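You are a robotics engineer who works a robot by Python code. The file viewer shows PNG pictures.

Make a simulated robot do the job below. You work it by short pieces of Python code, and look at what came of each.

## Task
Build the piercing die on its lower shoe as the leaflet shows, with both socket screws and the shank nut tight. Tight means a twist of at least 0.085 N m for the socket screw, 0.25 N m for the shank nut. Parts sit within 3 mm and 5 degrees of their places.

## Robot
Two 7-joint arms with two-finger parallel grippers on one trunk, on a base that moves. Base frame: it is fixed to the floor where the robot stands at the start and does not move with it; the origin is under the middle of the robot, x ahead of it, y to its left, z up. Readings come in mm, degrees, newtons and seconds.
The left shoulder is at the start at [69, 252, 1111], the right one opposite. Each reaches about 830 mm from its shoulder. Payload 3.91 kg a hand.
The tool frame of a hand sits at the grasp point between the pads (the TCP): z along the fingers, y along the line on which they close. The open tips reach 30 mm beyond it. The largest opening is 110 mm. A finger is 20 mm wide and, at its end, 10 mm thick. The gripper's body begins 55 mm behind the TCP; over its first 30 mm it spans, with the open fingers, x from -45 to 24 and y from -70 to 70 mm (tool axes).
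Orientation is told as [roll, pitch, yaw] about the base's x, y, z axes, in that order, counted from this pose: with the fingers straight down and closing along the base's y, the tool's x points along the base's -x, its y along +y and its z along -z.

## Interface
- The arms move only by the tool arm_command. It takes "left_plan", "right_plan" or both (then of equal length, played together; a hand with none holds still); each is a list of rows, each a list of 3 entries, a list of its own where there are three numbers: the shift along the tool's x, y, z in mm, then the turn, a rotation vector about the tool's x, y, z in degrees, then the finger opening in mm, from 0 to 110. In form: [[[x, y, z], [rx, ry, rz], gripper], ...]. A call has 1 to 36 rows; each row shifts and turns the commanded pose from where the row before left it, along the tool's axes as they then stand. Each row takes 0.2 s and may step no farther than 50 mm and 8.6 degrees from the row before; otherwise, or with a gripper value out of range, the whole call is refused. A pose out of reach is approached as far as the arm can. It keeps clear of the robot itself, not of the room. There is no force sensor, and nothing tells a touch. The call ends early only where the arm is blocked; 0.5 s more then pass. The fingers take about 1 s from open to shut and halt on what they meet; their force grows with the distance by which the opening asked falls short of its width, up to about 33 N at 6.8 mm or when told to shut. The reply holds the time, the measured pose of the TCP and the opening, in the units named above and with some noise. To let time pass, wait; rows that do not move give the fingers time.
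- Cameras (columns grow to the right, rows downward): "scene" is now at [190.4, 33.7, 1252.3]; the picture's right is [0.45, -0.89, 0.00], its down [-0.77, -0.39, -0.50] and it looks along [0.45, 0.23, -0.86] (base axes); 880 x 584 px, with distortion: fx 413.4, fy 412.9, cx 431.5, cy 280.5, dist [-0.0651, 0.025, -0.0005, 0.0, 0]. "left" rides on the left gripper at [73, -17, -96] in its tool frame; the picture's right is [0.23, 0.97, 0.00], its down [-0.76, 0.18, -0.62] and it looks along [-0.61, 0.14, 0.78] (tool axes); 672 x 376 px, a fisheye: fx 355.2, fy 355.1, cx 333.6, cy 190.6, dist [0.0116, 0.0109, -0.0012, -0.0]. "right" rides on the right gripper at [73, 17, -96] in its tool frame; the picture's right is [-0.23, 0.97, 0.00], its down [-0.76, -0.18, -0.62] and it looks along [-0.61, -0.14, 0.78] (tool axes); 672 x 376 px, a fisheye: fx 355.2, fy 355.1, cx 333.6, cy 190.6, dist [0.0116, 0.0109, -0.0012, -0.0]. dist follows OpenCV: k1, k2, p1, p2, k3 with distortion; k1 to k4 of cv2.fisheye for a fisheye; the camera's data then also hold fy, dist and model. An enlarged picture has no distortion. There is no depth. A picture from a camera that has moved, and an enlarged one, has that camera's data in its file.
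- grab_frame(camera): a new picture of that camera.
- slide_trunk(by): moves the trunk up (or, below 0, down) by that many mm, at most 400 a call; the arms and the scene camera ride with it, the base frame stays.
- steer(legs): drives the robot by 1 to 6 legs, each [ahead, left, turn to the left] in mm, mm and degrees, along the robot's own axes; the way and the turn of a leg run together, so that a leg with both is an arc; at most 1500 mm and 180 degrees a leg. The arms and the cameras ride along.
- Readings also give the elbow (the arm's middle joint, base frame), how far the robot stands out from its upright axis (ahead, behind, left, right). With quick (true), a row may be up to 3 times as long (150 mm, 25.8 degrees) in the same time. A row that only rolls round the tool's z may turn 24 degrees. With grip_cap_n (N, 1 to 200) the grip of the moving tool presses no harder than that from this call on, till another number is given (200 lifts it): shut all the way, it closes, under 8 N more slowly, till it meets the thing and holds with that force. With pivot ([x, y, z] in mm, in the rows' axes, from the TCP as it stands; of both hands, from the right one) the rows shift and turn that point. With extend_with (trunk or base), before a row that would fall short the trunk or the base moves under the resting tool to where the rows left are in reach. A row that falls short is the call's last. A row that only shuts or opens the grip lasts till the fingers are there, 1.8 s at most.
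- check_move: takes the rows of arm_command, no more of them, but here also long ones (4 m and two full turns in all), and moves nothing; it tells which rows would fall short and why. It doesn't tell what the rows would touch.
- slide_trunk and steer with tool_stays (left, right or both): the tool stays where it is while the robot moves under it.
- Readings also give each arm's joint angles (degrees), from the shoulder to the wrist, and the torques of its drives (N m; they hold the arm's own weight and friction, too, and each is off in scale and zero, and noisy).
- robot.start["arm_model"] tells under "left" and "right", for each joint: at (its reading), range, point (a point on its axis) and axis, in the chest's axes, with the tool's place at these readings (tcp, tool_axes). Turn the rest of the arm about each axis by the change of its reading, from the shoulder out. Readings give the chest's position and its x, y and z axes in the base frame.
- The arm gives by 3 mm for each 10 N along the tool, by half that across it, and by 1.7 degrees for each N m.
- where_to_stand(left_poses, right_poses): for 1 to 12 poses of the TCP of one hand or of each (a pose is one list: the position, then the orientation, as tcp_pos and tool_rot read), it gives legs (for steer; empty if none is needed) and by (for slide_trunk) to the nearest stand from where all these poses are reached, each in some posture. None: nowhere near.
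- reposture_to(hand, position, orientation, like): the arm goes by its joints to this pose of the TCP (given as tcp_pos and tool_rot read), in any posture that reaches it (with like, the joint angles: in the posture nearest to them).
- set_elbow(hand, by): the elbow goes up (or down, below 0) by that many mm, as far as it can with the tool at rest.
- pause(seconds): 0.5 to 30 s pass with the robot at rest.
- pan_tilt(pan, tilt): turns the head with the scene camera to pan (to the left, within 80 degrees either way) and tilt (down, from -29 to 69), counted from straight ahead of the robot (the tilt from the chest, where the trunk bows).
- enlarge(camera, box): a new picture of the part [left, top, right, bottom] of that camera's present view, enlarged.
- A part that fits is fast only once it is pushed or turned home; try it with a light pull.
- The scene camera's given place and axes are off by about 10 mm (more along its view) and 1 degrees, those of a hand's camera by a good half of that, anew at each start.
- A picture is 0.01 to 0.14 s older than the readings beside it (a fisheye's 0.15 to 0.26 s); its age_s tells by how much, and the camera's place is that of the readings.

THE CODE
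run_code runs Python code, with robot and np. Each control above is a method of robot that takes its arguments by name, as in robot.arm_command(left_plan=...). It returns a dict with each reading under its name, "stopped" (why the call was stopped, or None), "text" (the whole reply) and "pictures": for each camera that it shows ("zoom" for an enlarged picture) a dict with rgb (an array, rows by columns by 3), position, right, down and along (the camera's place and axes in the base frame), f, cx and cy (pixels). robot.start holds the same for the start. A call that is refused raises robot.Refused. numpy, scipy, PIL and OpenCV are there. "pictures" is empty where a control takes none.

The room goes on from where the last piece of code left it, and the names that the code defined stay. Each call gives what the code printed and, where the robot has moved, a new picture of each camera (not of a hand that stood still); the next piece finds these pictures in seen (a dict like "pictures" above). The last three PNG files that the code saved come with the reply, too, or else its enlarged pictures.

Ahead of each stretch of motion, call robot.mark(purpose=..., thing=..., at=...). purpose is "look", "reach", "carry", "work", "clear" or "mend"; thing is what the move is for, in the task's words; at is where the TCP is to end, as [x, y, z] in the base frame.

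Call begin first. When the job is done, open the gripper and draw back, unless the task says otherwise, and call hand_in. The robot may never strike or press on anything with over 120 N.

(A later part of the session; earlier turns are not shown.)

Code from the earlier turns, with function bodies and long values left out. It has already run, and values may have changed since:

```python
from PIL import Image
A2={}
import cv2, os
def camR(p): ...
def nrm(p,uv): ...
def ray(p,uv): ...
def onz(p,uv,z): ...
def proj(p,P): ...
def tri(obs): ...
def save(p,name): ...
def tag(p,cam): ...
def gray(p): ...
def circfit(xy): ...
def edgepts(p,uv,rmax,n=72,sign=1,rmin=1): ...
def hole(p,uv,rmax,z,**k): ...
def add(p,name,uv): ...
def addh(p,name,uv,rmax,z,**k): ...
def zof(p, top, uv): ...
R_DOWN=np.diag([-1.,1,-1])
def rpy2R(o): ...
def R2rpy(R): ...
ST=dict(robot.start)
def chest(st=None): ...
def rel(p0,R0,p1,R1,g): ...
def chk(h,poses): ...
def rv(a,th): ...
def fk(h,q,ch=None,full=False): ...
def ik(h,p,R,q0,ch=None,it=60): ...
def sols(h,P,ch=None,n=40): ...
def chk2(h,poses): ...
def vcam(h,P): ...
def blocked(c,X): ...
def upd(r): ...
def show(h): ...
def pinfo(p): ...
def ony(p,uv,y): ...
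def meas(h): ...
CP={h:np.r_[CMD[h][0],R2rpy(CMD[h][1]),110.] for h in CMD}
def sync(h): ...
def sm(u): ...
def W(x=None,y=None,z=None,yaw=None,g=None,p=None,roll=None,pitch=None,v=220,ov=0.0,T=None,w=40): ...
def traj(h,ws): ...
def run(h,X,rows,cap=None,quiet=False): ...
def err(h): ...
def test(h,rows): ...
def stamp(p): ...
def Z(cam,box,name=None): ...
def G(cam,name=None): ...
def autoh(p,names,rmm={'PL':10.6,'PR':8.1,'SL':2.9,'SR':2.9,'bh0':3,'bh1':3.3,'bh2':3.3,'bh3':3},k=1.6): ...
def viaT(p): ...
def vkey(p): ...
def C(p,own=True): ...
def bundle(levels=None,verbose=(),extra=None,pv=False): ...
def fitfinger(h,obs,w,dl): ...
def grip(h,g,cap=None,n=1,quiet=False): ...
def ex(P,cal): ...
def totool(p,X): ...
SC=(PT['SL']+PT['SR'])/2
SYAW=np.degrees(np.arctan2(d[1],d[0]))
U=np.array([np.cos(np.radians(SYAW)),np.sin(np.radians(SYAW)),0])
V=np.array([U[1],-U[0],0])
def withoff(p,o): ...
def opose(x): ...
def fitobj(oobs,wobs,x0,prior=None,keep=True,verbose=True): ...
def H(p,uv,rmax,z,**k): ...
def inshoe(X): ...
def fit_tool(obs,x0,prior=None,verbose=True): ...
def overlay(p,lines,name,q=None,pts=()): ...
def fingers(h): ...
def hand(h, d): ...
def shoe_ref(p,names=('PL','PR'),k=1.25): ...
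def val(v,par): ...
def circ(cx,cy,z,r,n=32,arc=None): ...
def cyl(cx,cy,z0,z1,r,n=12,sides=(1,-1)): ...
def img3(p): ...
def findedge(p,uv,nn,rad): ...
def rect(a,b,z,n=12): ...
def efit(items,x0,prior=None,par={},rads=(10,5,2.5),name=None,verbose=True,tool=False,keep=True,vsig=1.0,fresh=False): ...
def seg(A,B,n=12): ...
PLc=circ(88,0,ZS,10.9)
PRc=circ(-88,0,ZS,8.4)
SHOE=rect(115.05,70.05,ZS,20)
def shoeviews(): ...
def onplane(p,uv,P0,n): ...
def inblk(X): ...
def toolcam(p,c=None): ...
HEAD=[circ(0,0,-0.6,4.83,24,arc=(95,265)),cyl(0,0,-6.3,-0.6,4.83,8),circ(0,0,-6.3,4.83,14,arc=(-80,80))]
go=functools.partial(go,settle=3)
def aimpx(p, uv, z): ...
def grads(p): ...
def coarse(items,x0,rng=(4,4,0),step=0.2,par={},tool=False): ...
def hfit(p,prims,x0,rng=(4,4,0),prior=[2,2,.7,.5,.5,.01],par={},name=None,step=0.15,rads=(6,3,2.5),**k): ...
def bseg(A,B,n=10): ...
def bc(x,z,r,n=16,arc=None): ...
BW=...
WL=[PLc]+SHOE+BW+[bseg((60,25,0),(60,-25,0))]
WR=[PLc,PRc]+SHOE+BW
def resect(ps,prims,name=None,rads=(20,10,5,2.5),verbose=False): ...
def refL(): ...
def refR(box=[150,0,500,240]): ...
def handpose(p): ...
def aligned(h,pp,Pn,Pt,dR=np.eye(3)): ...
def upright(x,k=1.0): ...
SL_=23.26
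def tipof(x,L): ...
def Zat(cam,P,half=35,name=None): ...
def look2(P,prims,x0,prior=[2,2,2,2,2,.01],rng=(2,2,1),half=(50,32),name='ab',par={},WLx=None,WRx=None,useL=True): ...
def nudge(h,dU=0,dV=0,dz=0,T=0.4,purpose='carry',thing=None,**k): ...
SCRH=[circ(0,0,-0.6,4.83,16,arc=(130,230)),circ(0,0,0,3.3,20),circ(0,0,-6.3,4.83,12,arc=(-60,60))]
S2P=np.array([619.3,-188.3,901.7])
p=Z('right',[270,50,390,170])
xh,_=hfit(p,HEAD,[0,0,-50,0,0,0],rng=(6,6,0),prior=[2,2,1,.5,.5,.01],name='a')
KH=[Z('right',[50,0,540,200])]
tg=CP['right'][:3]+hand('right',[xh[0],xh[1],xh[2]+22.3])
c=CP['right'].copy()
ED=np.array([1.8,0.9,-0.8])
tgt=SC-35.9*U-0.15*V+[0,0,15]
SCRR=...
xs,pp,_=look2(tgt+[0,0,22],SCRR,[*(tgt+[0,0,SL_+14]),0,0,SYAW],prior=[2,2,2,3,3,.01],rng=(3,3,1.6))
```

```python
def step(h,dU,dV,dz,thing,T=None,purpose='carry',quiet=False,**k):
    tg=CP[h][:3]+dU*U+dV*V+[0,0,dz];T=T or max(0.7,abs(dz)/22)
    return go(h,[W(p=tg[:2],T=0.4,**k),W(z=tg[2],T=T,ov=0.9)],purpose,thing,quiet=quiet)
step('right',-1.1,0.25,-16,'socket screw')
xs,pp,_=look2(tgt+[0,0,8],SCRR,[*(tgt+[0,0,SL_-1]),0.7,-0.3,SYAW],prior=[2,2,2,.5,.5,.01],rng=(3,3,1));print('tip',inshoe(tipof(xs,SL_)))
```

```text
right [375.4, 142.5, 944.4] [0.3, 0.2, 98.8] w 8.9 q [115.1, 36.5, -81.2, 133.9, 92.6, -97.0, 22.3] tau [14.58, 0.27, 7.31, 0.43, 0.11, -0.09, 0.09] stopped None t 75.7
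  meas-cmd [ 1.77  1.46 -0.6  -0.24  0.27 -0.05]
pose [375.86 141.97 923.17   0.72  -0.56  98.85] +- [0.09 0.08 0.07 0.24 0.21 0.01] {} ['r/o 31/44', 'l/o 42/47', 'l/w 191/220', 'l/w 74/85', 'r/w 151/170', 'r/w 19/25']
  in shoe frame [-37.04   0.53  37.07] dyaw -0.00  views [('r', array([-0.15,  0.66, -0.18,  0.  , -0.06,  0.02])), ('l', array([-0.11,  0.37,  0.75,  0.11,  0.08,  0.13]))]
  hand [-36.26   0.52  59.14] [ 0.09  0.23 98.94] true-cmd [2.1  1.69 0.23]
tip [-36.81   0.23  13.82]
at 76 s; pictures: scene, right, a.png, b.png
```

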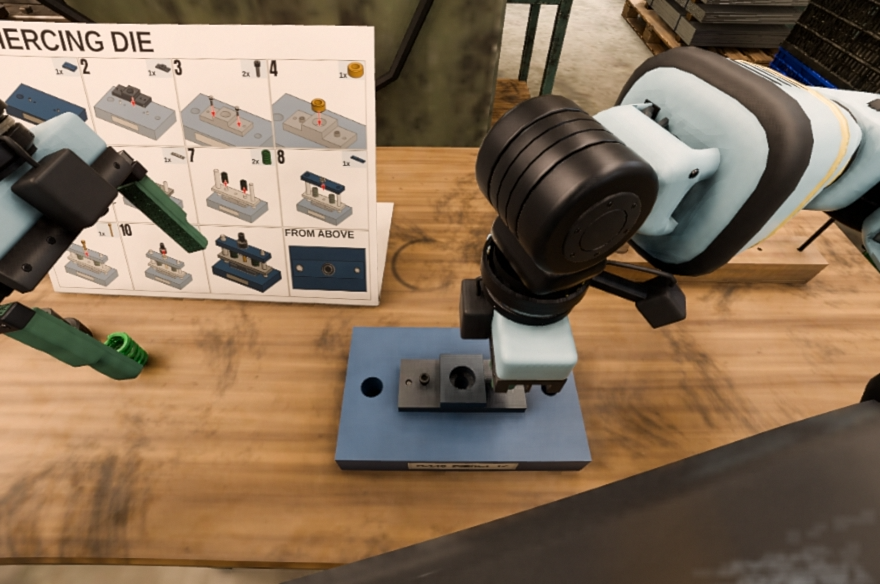

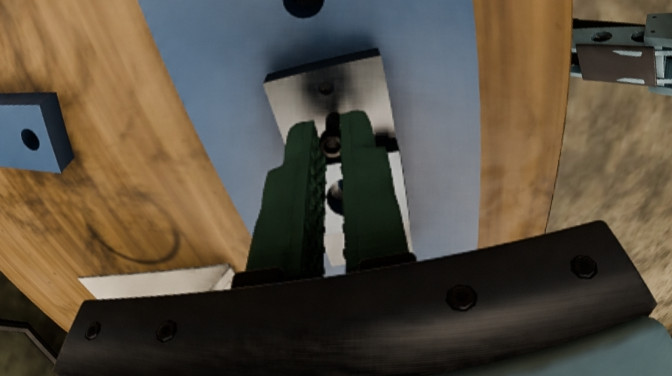

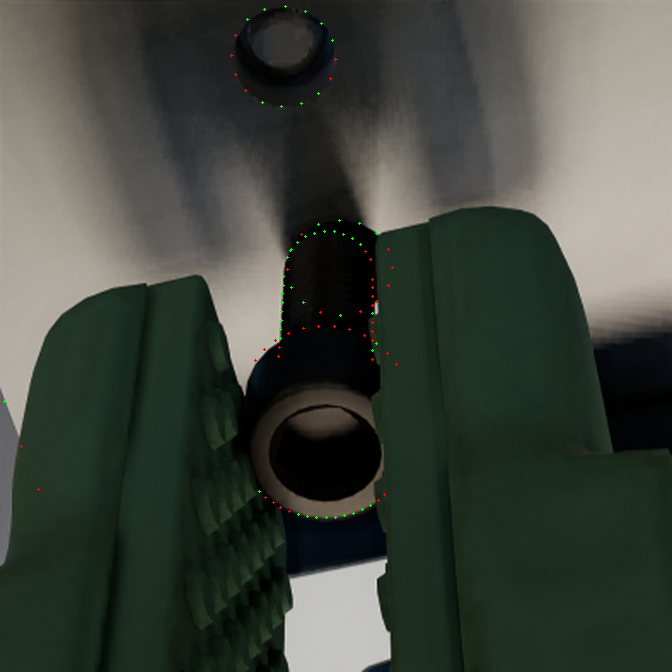

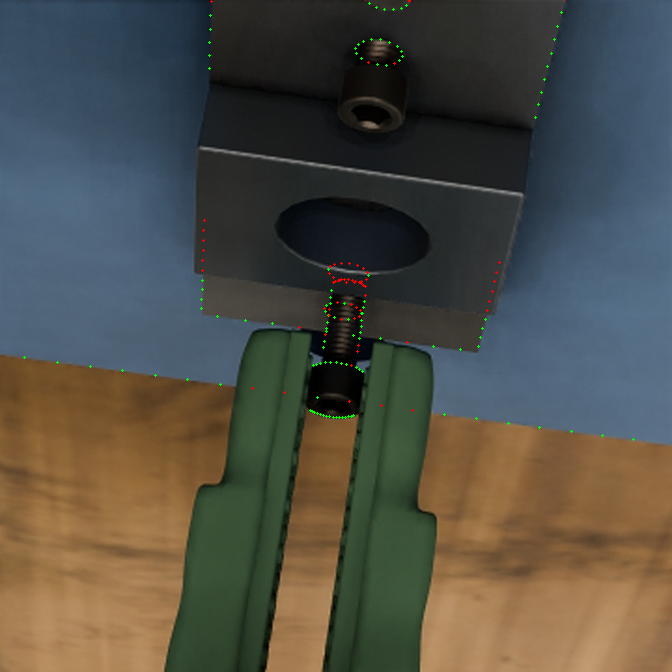

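```python
step('right',0.45,-0.2,-4.5,'socket screw')
xs,pp,_=look2(tgt+[0,0,5],SCRR,[*(tgt+[0,0,SL_-5.5]),0.7,-0.3,SYAW],prior=[2,2,2,.5,.5,.01],rng=(2,2,2),name='a');print('tip',inshoe(tipof(xs,SL_)))
if inshoe(tipof(xs,SL_))[2]<10.2:
    d=inshoe(tipof(xs,SL_))
    step('right',0.5*(-36-d[0]),0.5*(0-d[1]),-d[2]-0.7,'socket screw',T=1.0)
    xs,pp,_=look2(tgt+[0,0,2],SCRH,[*(SC-36*U+[0,0,SL_]),0,0,SYAW],prior=[2,2,2,1,1,.01],name='ab',rng=(2,2,2));print('tip',inshoe(tipof(xs,SL_)))
```

```text
right [375.3, 142.6, 938.1] [0.3, 0.1, 98.8] w 8.9 q [114.3, 36.7, -81.7, 134.1, 91.5, -96.5, 22.2] tau [13.6, 1.07, 6.45, 0.52, 0.2, -0.57, 0.05] stopped None t 77.2
  meas-cmd [ 1.93  1.14 -2.4  -0.14  0.28 -0.05]
pose [375.33 141.65 917.51   0.47  -0.44  98.85] +- [0.1  0.08 0.07 0.3  0.28 0.01] {} ['r/o 24/42', 'l/o 35/37', 'l/w 190/220', 'l/w 80/90', 'r/w 152/164', 'r/w 21/24']
  in shoe frame [-37.27  -0.05  31.42] dyaw -0.00  views [('r', array([ 1.02, -0.03, -0.29,  0.  ,  0.03,  0.01])), ('l', array([-0.2 ,  0.39,  0.82,  0.1 ,  0.08,  0.13]))]
  hand [-36.73   0.14  53.58] [ 0.26 -0.03 98.91] true-cmd [ 2.06  0.76 -0.82]
tip [-37.09  -0.24   8.16]
right [374.4, 142.6, 929.9] [0.3, 0.2, 98.8] w 8.9 q [114.4, 36.5, -83.5, 133.9, 90.4, -95.4, 22.3] tau [14.12, 0.48, 7.32, 0.42, 0.09, -0.24, 0.07] stopped None t 79.1
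  meas-cmd [ 1.    0.58 -1.74 -0.24  0.27 -0.05]
pose [374.94 142.82 909.46  -0.11   0.23  98.85] +- [0.06 0.07 0.08 0.72 0.58 0.01] {} ['r/o 25/43', 'l/o 23/35', 'l/w 187/217', 'l/w 83/97', 'r/w 135/153', 'r/w 24/29']
  in shoe frame [-36.06  -0.25  23.37] dyaw 0.00  views [('r', array([-0.47,  1.22, -0.56, -0.09, -0.1 , -0.01])), ('l', array([-0.1 ,  0.08,  1.09,  0.07,  0.06,  0.13]))]
  hand [-35.56  -0.06  45.59] [ 0.16  0.2  98.85] true-cmd [1.65 1.32 0.04]
tip [-36.16  -0.21   0.11]
at 79 s; pictures: scene, right, a.png, b.png
```

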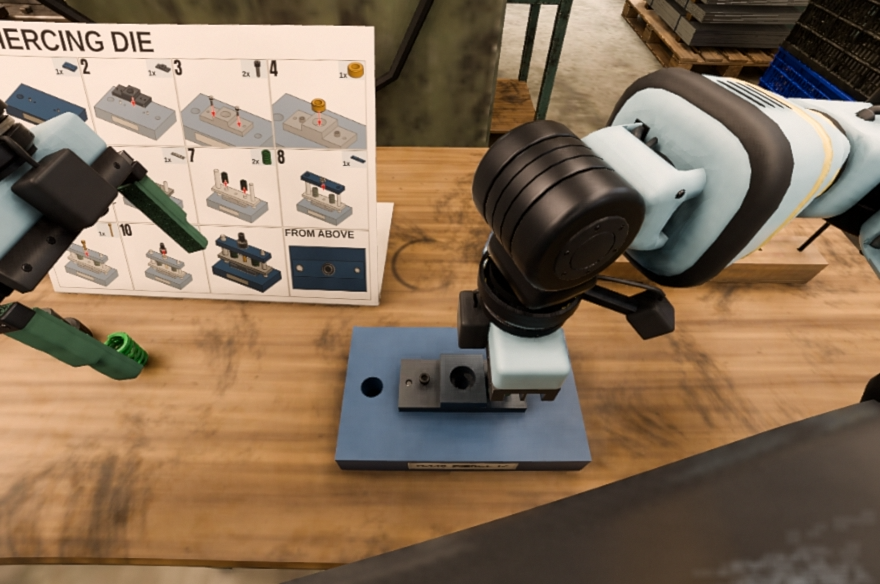

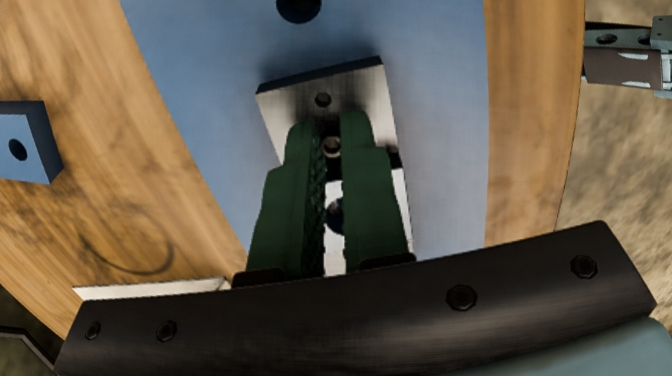

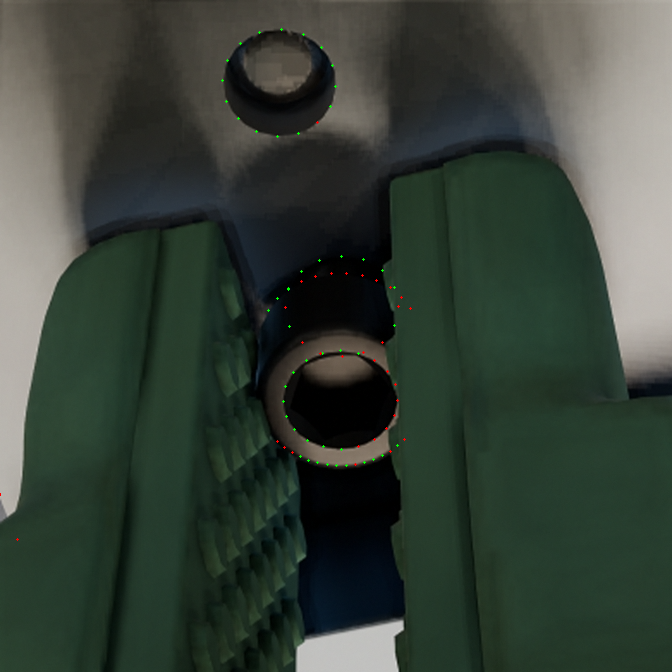

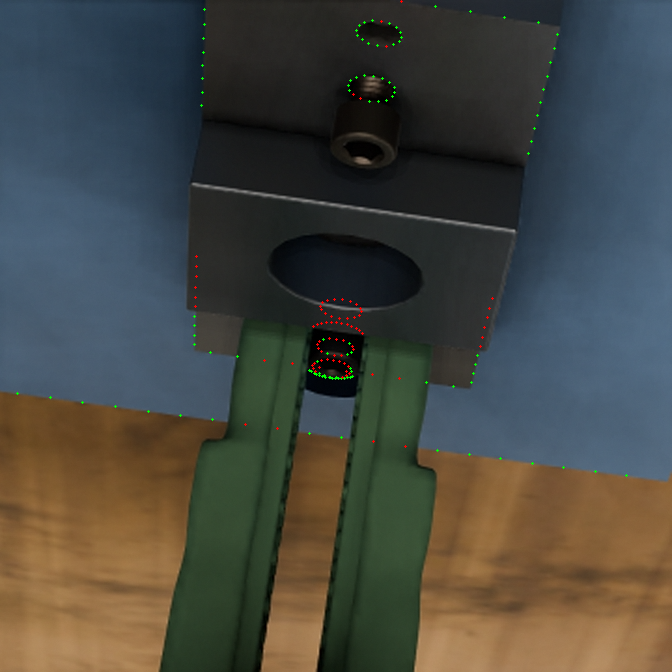

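```python
c=CP['right'].copy()
go('right',[W(g=18,T=0.4),W(z=c[2]+22,T=0.6,ov=0.0)],'clear','socket screw',settle=0,quiet=True)
go('right',[W(z=1050,v=170),W(540,-200,g=40,yaw=30,roll=0,pitch=0,ov=0.7,w=45),W(626,-242,yaw=7,ov=0.5,v=150),W(z=1005,ov=0.1,v=100)],'reach','hex key')
KY={'R':Z('right',[200,0,470,260],'a.png'),'S':Z('scene',[780,150,880,265],'b.png')}
SV={'S1':Z('scene',[400,355,460,400]),'S2':Z('scene',[470,355,530,400],'c.png')}
```

```text
right [628.1, -242.1, 1004.5] [-0.2, 0.2, 7.1] w 39.3 q [115.8, 86.2, -72.3, 93.7, 90.6, -104.8, 24.2] tau [8.72, 0.18, 8.7, 0.86, 0.09, -0.03, 0.14] stopped None t 85.6
  meas-cmd [ 2.1  -0.1  -0.5  -0.22  0.17  0.1 ]
at 86 s; pictures: scene, right, a.png, b.png, c.png
```

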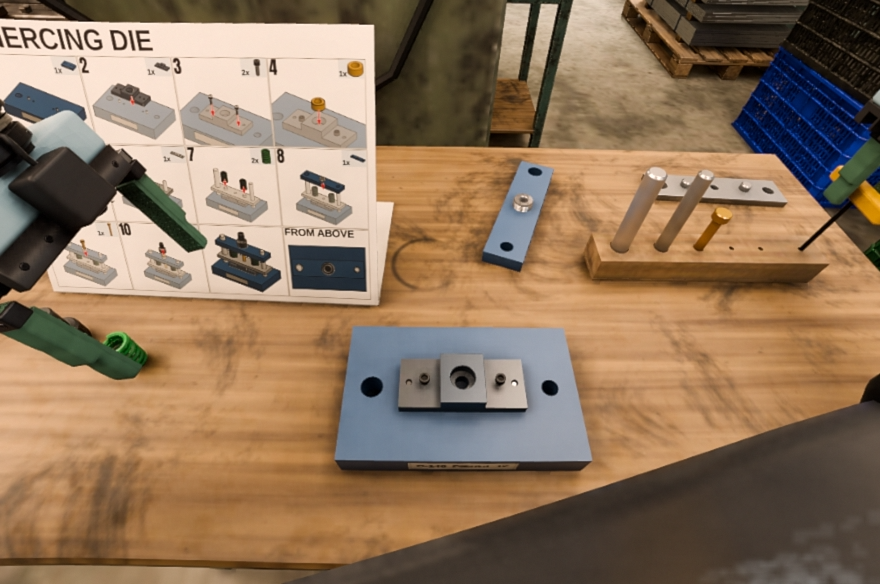

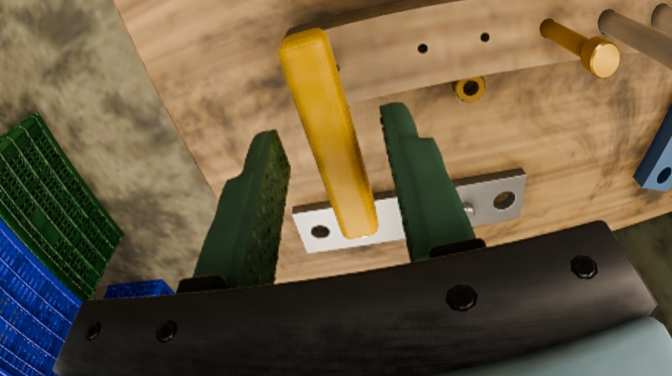

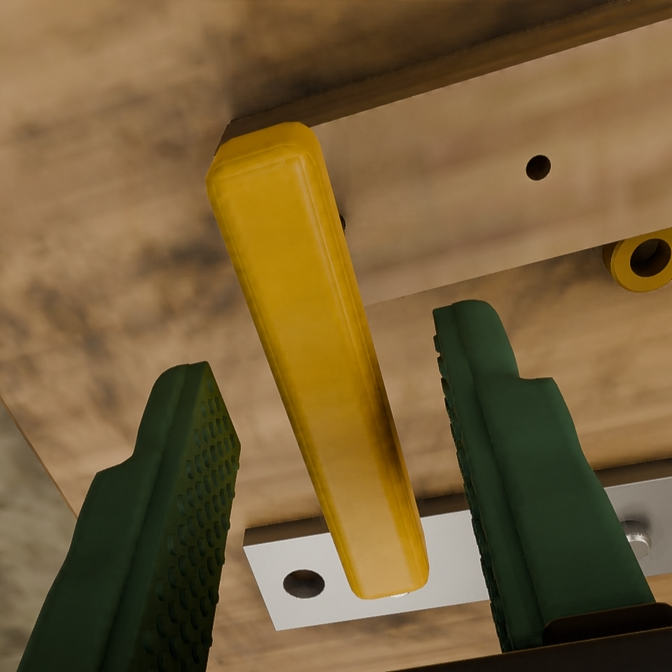

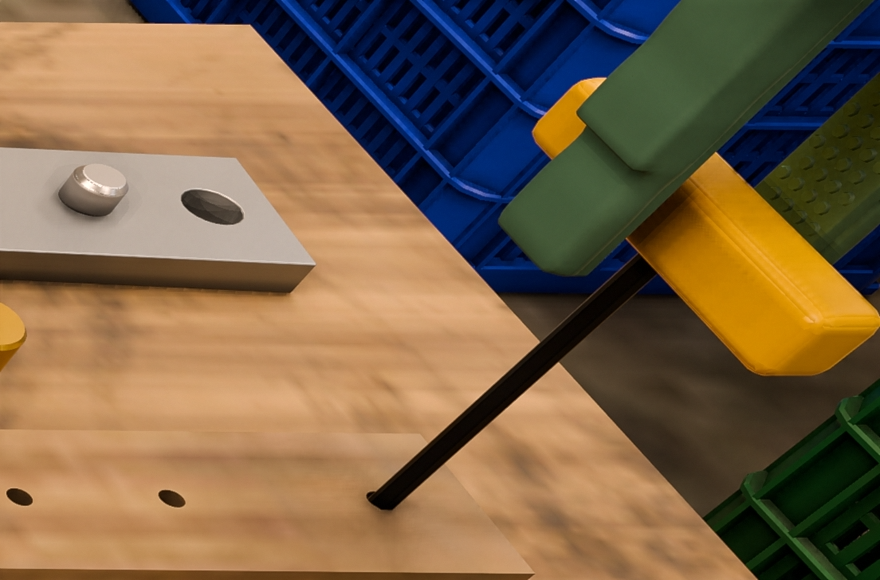

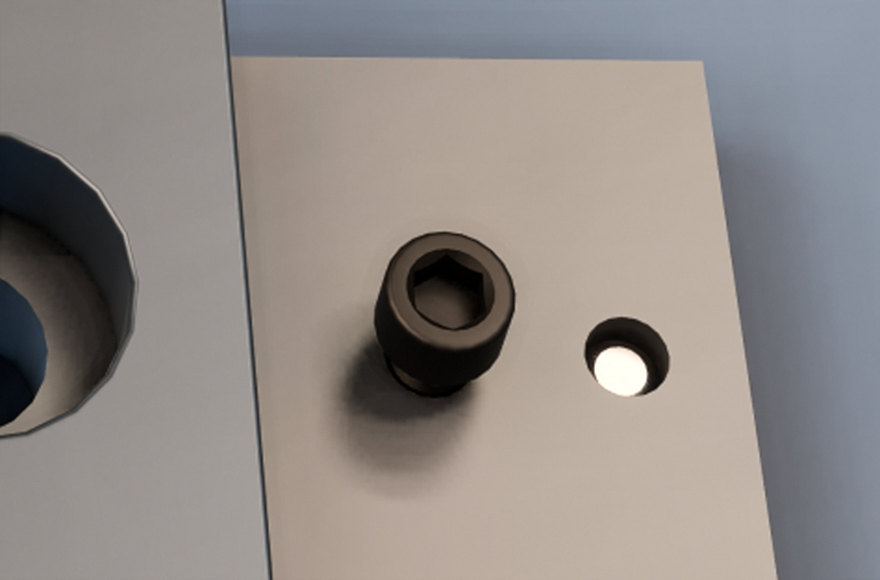

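```python
def rbox(hx,hy,z0,z1,rc,n=12):
    def g(c,par):
        a,b,za,zb,r=[val(v,par) for v in (hx,hy,z0,z1,rc)];ctr=np.array([0,0,(za+zb)/2]);hs=np.array([a,b,(zb-za)/2])-r;cc=c-ctr;P=[];T=[]
        for ax in range(3):
            o=[i for i in range(3) if i!=ax]
            for s0 in (1,-1):
                for s1 in (1,-1):
                    v0=cc[o[0]]*s0>hs[o[0]]+r;v1=cc[o[1]]*s1>hs[o[1]]+r
                    if v0==v1: continue
                    m=n*2 if ax==0 else n//2;e=np.zeros((m,3));e[:,ax]=np.linspace(-.92,.92,m)*hs[ax];e[:,o[0]]=s0*hs[o[0]];e[:,o[1]]=s1*hs[o[1]]
                    d=cc[o]-e[0,o];D=np.linalg.norm(d);a0=np.arctan2(d[1],d[0]);be=np.arccos(r/D)
                    nn=max([np.array([np.cos(a0+k*be),np.sin(a0+k*be)]) for k in(1,-1)],key=lambda v:v@[s0,s1])
                    e[:,o]+=r*nn;P.append(e+ctr);T.append(np.tile(np.eye(3)[ax],(m,1)))
        return np.concatenate(P),np.concatenate(T)
    return g
KEYM=[rbox('hx','hy',lambda p:-p['H'],0,'rc')];SHAFT=[cyl(0,0,-95,-32,'rs',14)]
par=dict(hx=(45,3),hy=(8,1),H=(18,3),rc=(3,1),rs=(2.6,.3))
it=[(KY['R'],'o',KEYM),(KY['S'],'o',KEYM+SHAFT),(KH[0],'o',KEYM),(A2['key'],'o',KEYM+SHAFT),(A2['rack'],'o',KEYM+SHAFT),(KH[1],'o',KEYM)]
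x0=coarse(it,[629,-243,989,0,0,6],(4,4,4),0.5,par);print(x0)
xk,pk=efit(it,x0,prior=[3,3,3,2,2,4],par=par,rads=(25,16,10,6,3,2.5),name='ab-c')
```

```text
[ 627.  -242.5  993.     0.     0.     6. ]
pose [ 623.7  -241.53  992.79   -0.83   -1.63    8.88] +- [0.53 0.47 0.51 0.16 0.14 0.1 ] {'hx': (42.01, 0.18), 'hy': (7.94, 0.07), 'H': (18.32, 0.26), 'rc': (4.43, 0.32), 'rs': (2.49, 0.07)} ['r/o 72/72', 's/o 46/81', 'r/o 72/72', 's/o 99/100', 's/o 99/100', 'r/o 52/52']
  in shoe frame [-454.1   186.43  106.7 ] dyaw -89.96  views [('r', array([-0.02, -0.56, -0.36,  0.03, -0.01,  0.  ])), ('s', array([-0.02,  0.19,  0.3 , -0.05, -0.05,  0.04])), ('r', array([-0.96, -0.16, -0.67,  0.01, -0.04, -0.02])), ('s', array([-0.01,  0.38,  0.03, -0.08, -0.01,  0.01])), ('r', array([-0.42,  0.67, -0.32, -0.01, -0.03,  0.01]))]
at 86 s; pictures: a.png, b.png, c.png
```

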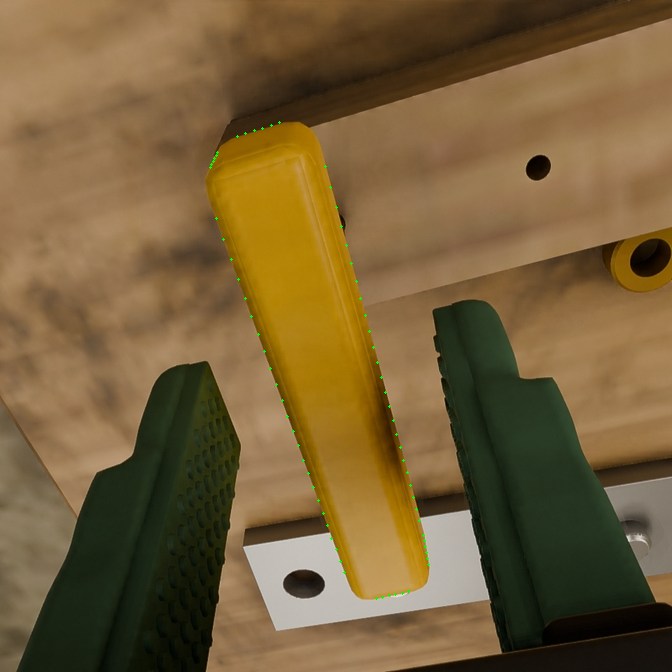

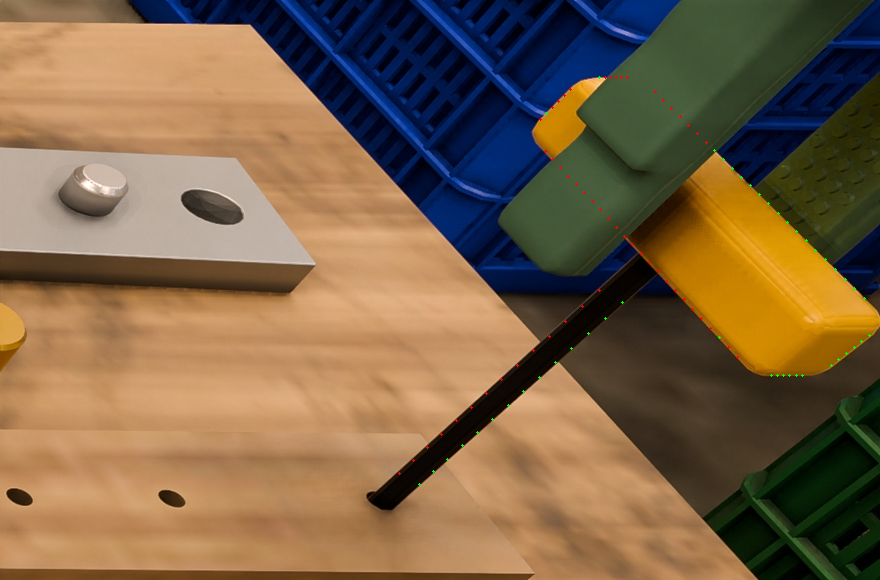

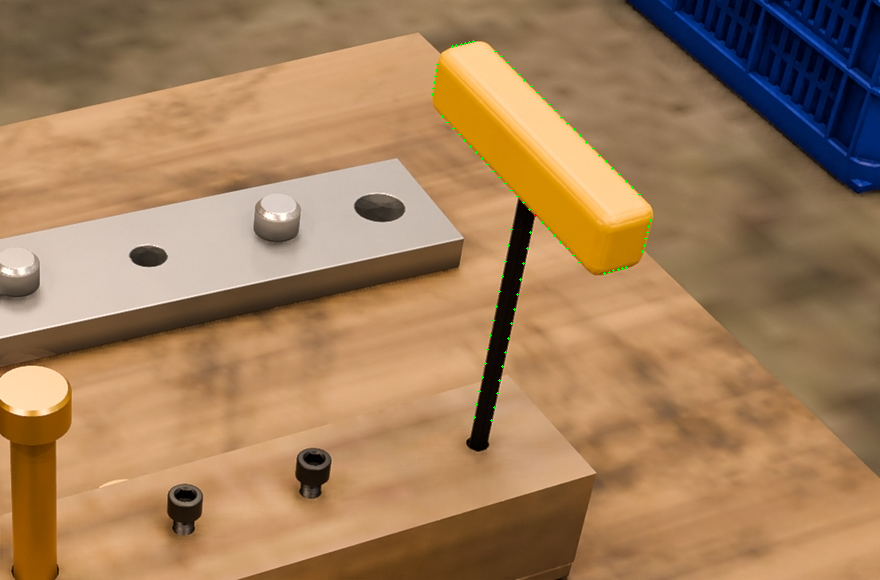

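```python
KEY0=xk.copy()
pp,Rt=handpose(KY['R']);print(pp,R2rpy(Rt),pp-CP['right'][:3])
t,Rk=opose(xk);Pt=t+Rk@[0,0,-40];dR=Rk@R_DOWN@Rt.T
a=aligned('right',pp,pp,Pt,dR);print(a)
go('right',[W(p=a['p'][:2],roll=a['roll'],pitch=a['pitch'],yaw=a['yaw'],T=0.6),W(z=a['p'][2],g=28,T=1.2,ov=0.7)],'reach','hex key')
KEYM=[rbox(42.01,7.94,-18.32,0,4.43)];SHAFT=[cyl(0,0,-98,-45,2.55,14)]
KY['R2']=Z('right',[120,0,480,330]);KY['R3']=Z('right',[280,60,390,190]);KY['S2']=Z('scene',[780,150,880,265])
it=[(KY['R2'],'o',KEYM+SHAFT),(KY['R3'],'o',SHAFT)]
xh,_=efit(it,coarse(it,[0,0,40,0,0,0],(3,3,2),0.25,{},True),prior=[2,2,2,.3,.3,.5],tool=True,rads=(12,6,3,2.5),name='ab')
```

```text
[ 627.21 -242.96 1003.2 ] [-0.24  0.32  7.17] [ 1.21 -0.96 -1.8 ]
{'p': array([ 623.7 , -240.97,  954.61]), 'roll': np.float64(-0.5824812700510374), 'pitch': np.float64(-1.9538158394702485), 'yaw': np.float64(8.713680093113602)}
right [626.3, -240.6, 954.3] [-0.6, -2.1, 8.3] w 27.6 q [110.1, 89.0, -75.2, 97.6, 89.2, -94.3, 24.0] tau [8.46, 2.46, 8.87, 0.55, 0.03, -0.08, 0.07] stopped None t 87.7
  meas-cmd [ 2.6   0.37 -0.31  0.   -0.15 -0.41]
pose [-1.33 -0.59 40.57 -0.01 -0.03  0.27] +- [0.13 0.11 0.24 0.09 0.22 0.21] {} ['r/o 57/68', 'r/o 13/19']
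at 88 s; pictures: scene, right, a.png, b.png
```

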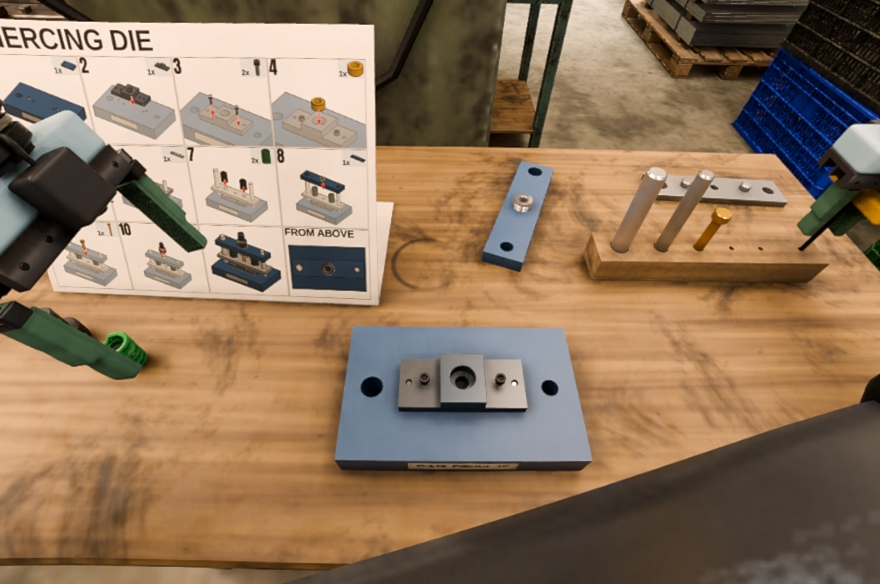

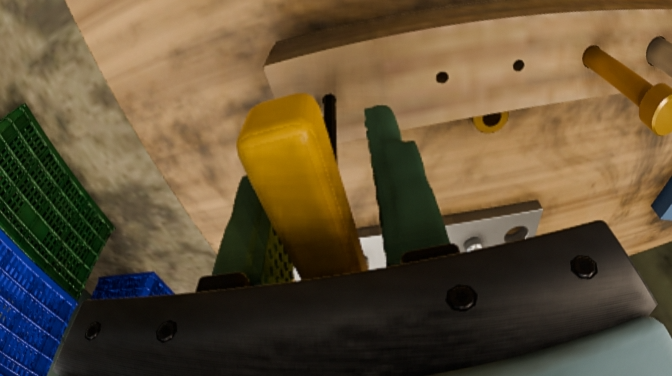

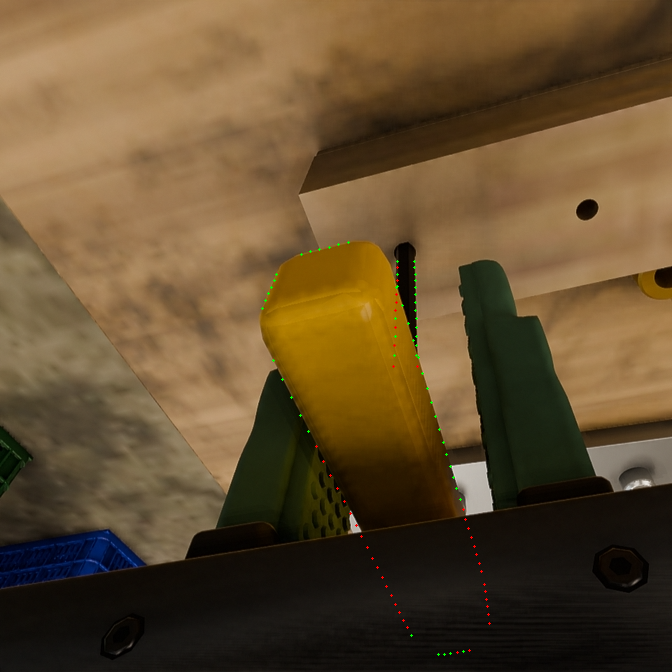

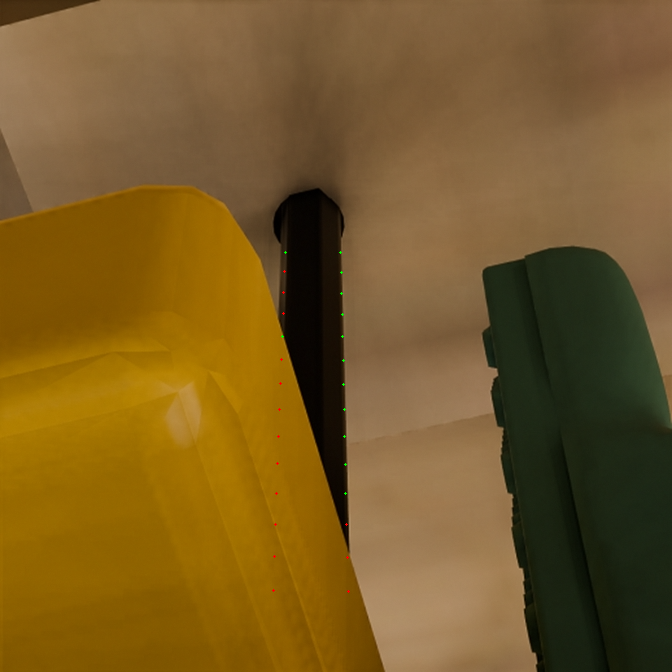

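```python
tg=CP['right'][:3]+hand('right',[-1.1,-0.3,0])
go('right',[W(p=tg,T=0.4)],'reach','hex key')
def keyhand(x0=[0,0,40.5,0,0,0],name='a',prior=[2,2,2,.3,.3,.5],shaft=SHAFT):
    a=Z('right',[120,0,480,330]);b=Z('right',[280,60,390,190]);it=[(a,'o',KEYM+shaft),(b,'o',shaft)]
    return efit(it,coarse(it,x0,(3,2,1),0.25,{},True),prior=prior,tool=True,rads=(8,4,3,2.5),name=name)[0]
xh=keyhand()
```

```text
right [624.8, -240.8, 952.4] [-0.6, -2.1, 8.3] w 27.6 q [110.0, 89.2, -75.2, 97.7, 89.3, -94.1, 23.9] tau [8.58, 2.71, 8.93, 0.52, 0.02, -0.05, 0.09] stopped None t 88.8
  meas-cmd [ 2.14  0.63 -2.17  0.   -0.15 -0.41]
pose [-0.41  0.55 42.24 -0.03 -0.    0.24] +- [0.15 0.11 0.3  0.09 0.26 0.21] {} ['r/o 52/69', 'r/o 11/16']
at 89 s; pictures: scene, a.png
```

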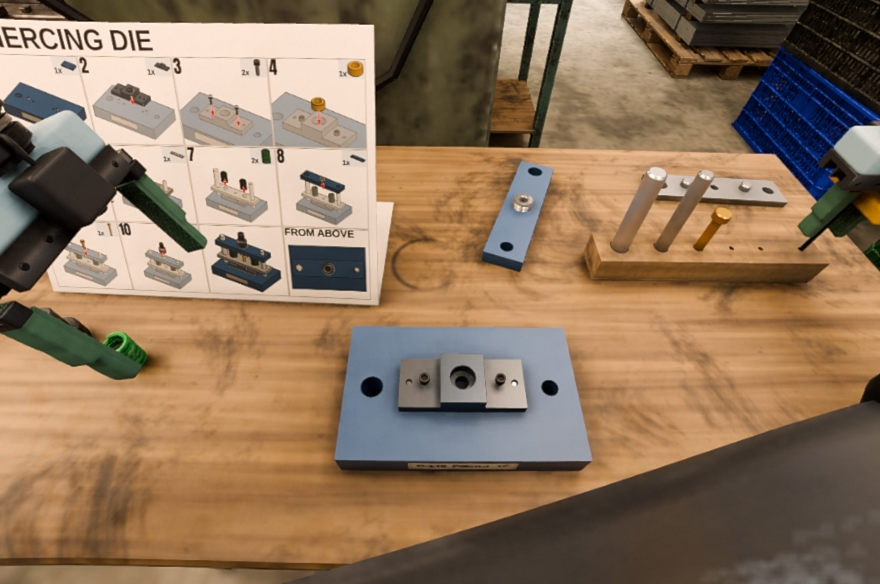

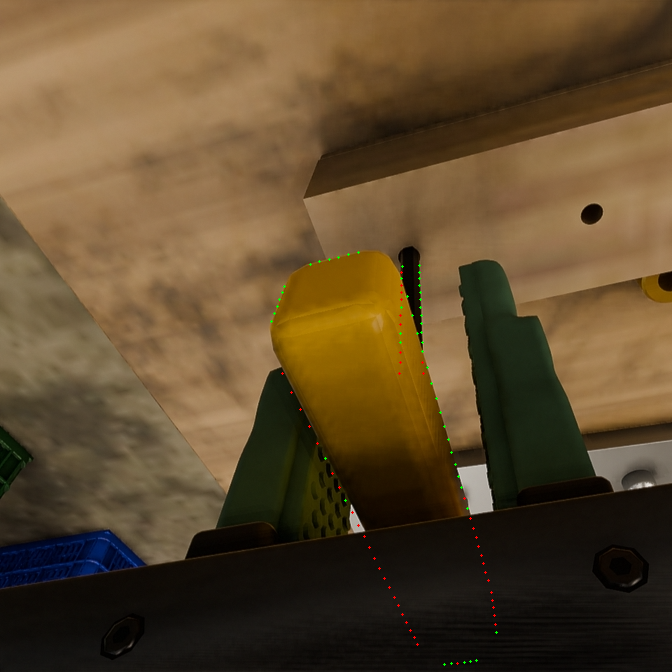

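```python
robot.mark(purpose='reach',thing='hex key',at=ST['right_tcp_pos'])
grip('right',0)
KEYCP=CP['right'].copy();KY['gripped']=Z('right',[200,0,600,260])
up=CP['right'][:3]+hand('right',[0,0,45])
HL=SC+36*U;HR=SC-36*U
go('right',[W(p=up,T=1.1),W(z=1035,ov=0.4,v=100),W(520,-215,ov=0.5,v=150,roll=0,pitch=0),W(p=(HL-ED)[:2],yaw=128.85,ov=0.6,w=55),W(z=1010,ov=0.1,v=60)],'carry','hex key')
KY['R4']=Z('right',[285,40,375,150],'a.png');KY['L4']=Z('left',[255,140,335,270],'b.png');KY['S4']=Z('scene',[370,320,480,410],'c.png')
```

```text
right [624.2, -242.7, 954.3] [-0.6, -2.1, 8.3] w 15.0 q [110.0, 89.2, -75.1, 97.7, 89.3, -94.2, 23.9] tau [9.1, 1.94, 8.8, 0.47, 0.05, -0.01, 0.11] stopped None t 89.4
  meas-cmd [ 1.54 -1.27 -0.27  0.   -0.15 -0.41]
right [363.9, 214.0, 1008.6] [0.1, 0.1, 128.7] w 15.0 q [125.5, 22.9, -79.0, 121.0, 102.1, -98.5, -5.2] tau [15.58, 0.44, 7.9, -0.74, 0.07, -0.1, 0.08] stopped None t 97.9
  meas-cmd [ 1.59  0.84 -1.4  -0.14  0.02 -0.15]
at 98 s; pictures: scene, right, a.png, b.png, c.png
```

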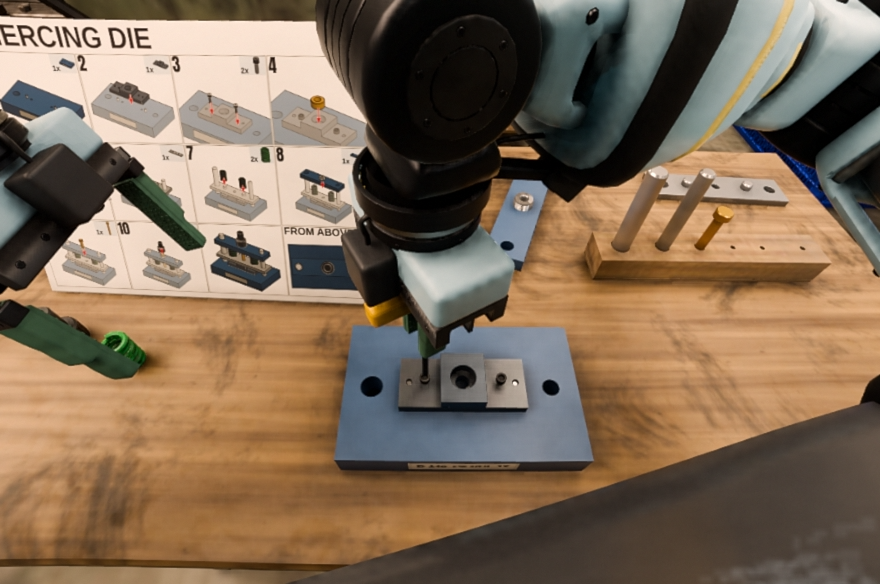

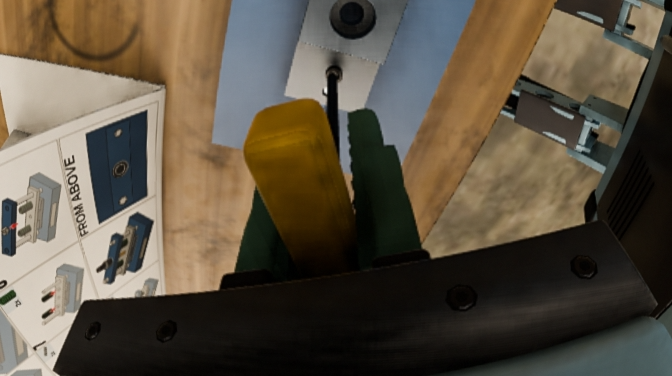

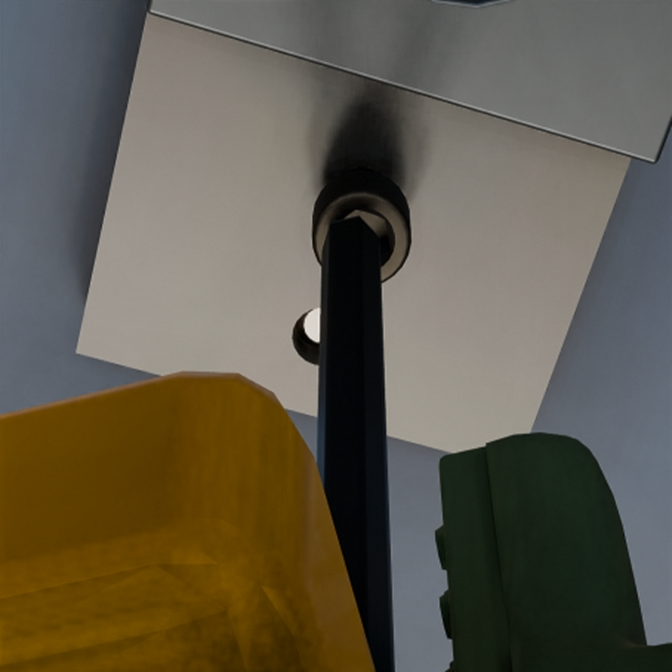

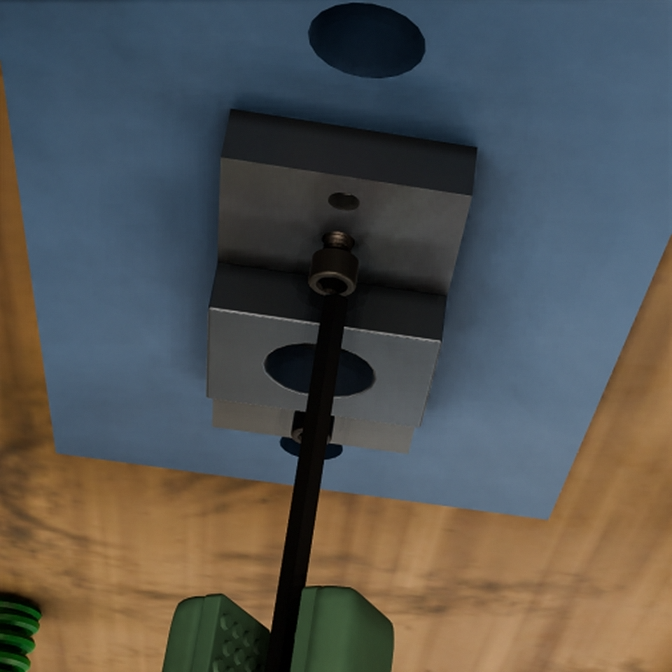

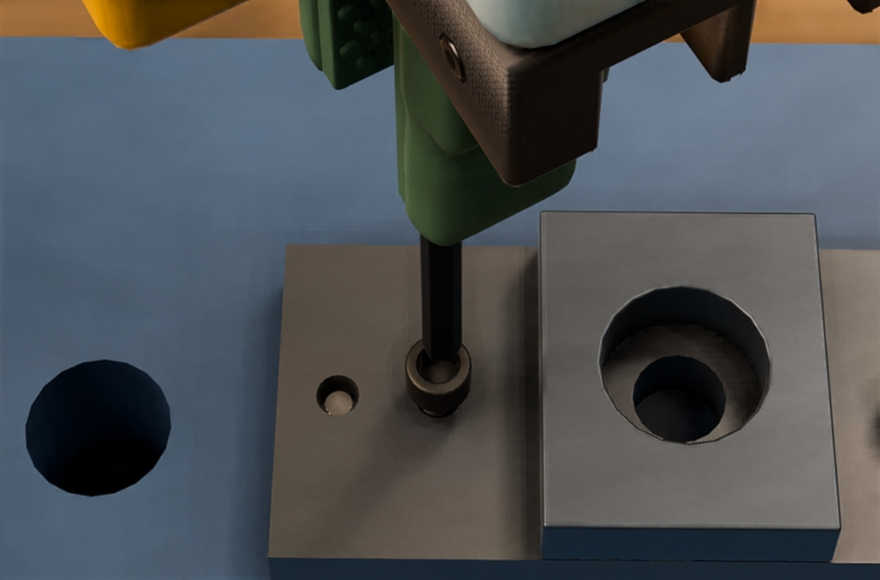

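```python
def hexv(R,ph): a=np.radians(ph+60*np.arange(6));return np.c_[R*np.cos(a),R*np.sin(a)]
def hexsil(R,z0,z1,ph=0,n=14):
    def g(c,par):
        v=hexv(val(R,par),val(ph,par));d=v-c[:2];a=np.arctan2(d[:,0]*c[1]-d[:,1]*c[0],-(d@c[:2]));zs=np.linspace(z0,z1,n)
        P=np.concatenate([np.c_[np.tile(v[i],(n,1)),zs] for i in (a.argmin(),a.argmax())]);return P,np.tile([0,0,1.],(2*n,1))
    return g
def hexedge(R,z,ph=0,n=6,near=True,cx=0,cy=0,m=2):
    def g(c,par):
        o=np.array([val(cx,par),val(cy,par)]);v=hexv(val(R,par),val(ph,par));mid=(v+np.roll(v,-1,0))/2;sc=mid@(c[:2]-o)*(1 if near else -1);P=[];T=[]
        for i in sorted(np.argsort(-sc)[:m]):
            a,b=v[i],v[(i+1)%6];u=np.linspace(.15,.85,n)[:,None];P.append(np.c_[o+a+(b-a)*u,np.full(n,val(z,par))]);T.append(np.tile(np.r_[(b-a)/np.linalg.norm(b-a),0],(n,1)))
        return np.concatenate(P),np.concatenate(T)
    return g
def bright(p,g=0.45):
    return (255*(p['rgb']/255.)**g).astype(np.uint8)
WS=[PLc,PRc]+SHOE+BW
def refS():
    p=Z('scene',[325,315,605,480]);return p,resect([p],WS,rads=(6,3,2.5))
Lw,_=refL();Rw,_=refR([170,0,470,200]);Sw,_=refS();pp,Rt=handpose(Rw);print(inshoe(pp),R2rpy(Rt),pp-CP['right'][:3])
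R_=Zat('right',HL+[0,0,27],25);S_=Zat('scene',HL+[0,0,27],25);L_=Zat('left',HL+[0,0,27],22)
save(bright(R_),'a.png');save(bright(S_),'b.png');save(bright(L_),'c.png')
```

```text
[ 35.99   0.93 123.75] [  0.05  -0.08 128.73] [ 2.72  1.03 -0.16]
at 98 s; pictures: a.png, b.png, c.png
```

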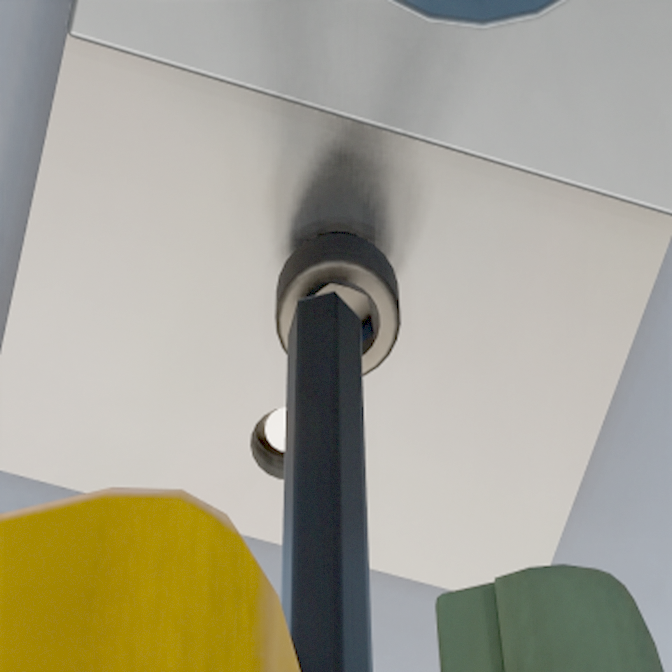

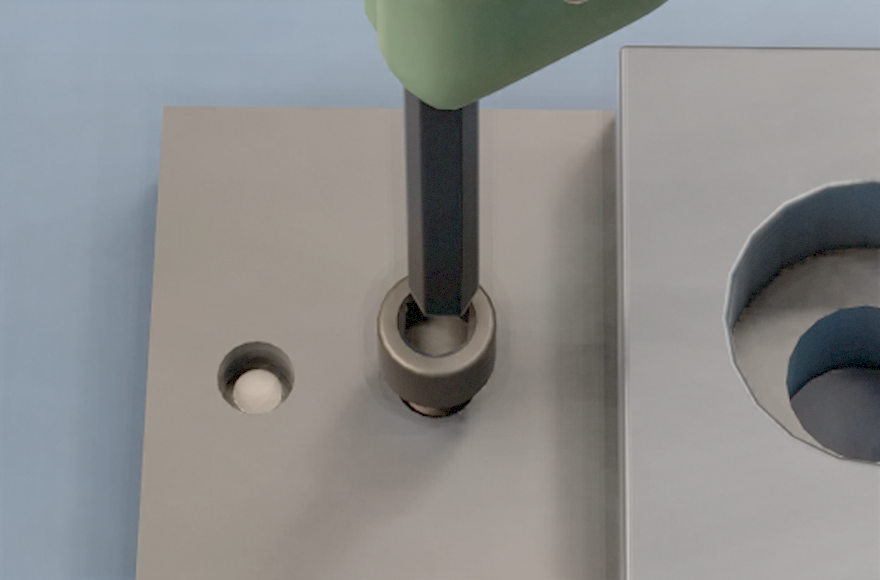

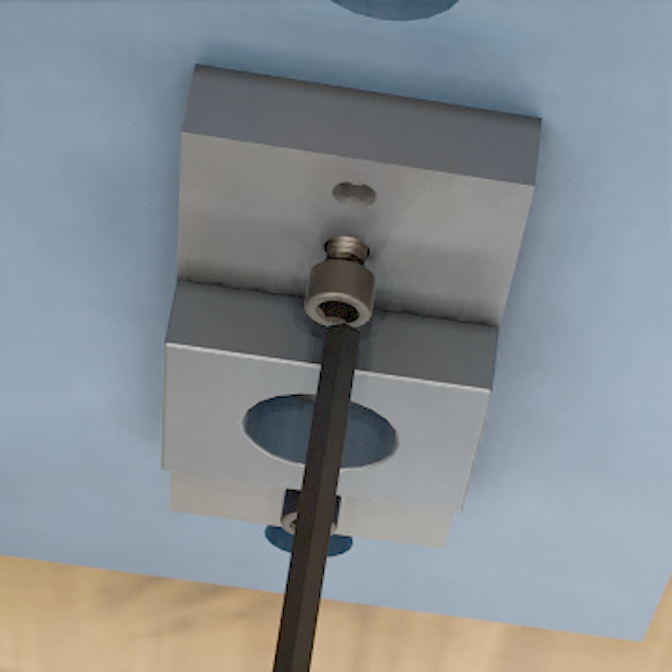

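```python
def rectify(p,ctr,half=6,n=480,g=0.5,q=None):
    q=q or C(p);s=np.linspace(-half,half,n);a,b=np.meshgrid(s,s)
    P=np.array(ctr)+(-a)[...,None]*U+(-b)[...,None]*V   # right = -U, up = +V, as the robot sees it
    uv=proj(q,P.reshape(-1,3)).reshape(n,n,2).astype(np.float32)
    return cv2.remap(bright(p,g),uv[...,0],uv[...,1],cv2.INTER_CUBIC)
resect([SV['S1'],SV['S2']],WS,rads=(10,5,2.5))
Image.fromarray(np.concatenate([rectify(SV['S1'],HL+[0,0,23.3]),rectify(SV['S2'],HR+[0,0,23.3])],1)).save('a.png')
KT=[hexsil('R',2,25,30,10),hexedge('R',0,30,m=3)];KTs=[hexsil('R',2,18,30,10),hexedge('R',0,30,m=3)];KTl=[hexsil('R',3,60,30,14),hexedge('R',0,30,m=2)]
par=dict(R=(2.88,.1))
it=[(R_,'o',KT),(S_,'o',KTs),(L_,'o',KTl)]
x0=coarse(it,[*(HL+[0.5,0,27]),0,0,128.7],(2,2,3),0.2,par)
xt,pr=efit(it+[(Lw,'w',WL),(L_,'w',WL),(Rw,'w',WR),(R_,'w',WR),(Sw,'w',WS),(S_,'w',WS)],x0,prior=[2,2,2,.5,.5,3],par=par,name='bc',rads=(6,3,2.5))
pp,Rt=handpose(Rw);print('tip in tool',Rt.T@(xt[:3]-pp),R2rpy(Rt))
xh=keyhand([0,0,42.2,0,0,0],name='-')
```

```text
pose [365.21 213.83 912.17  -0.09  -0.04 127.96] +- [0.05 0.05 0.09 0.14 0.22 1.36] {'R': (2.83, 0.02)} ['r/o 32/38', 's/o 34/38', 'l/o 36/36', 'l/w 191/213', 'l/w 115/121', 'r/w 89/111', 'r/w 29/36', 's/w 244/257', 's/w 35/45']
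  in shoe frame [35.6   1.05 26.08] dyaw 29.11  views [('r', array([ 0.38,  0.79, -0.12, -0.07, -0.04,  0.04])), ('s', array([-0.54,  0.02, -0.1 , -0.02,  0.02, -0.05])), ('l', array([-0.03,  0.22,  0.97,  0.08,  0.06,  0.13]))]
tip in tool [ 0.44  0.   97.82] [  0.04  -0.09 128.71]
pose [-0.03  0.17 40.71  0.05  0.01  0.17] +- [0.13 0.12 0.23 0.09 0.22 0.19] {} ['r/o 56/69', 'r/o 15/21']
at 98 s; pictures: a.png, b.png, c.png
```

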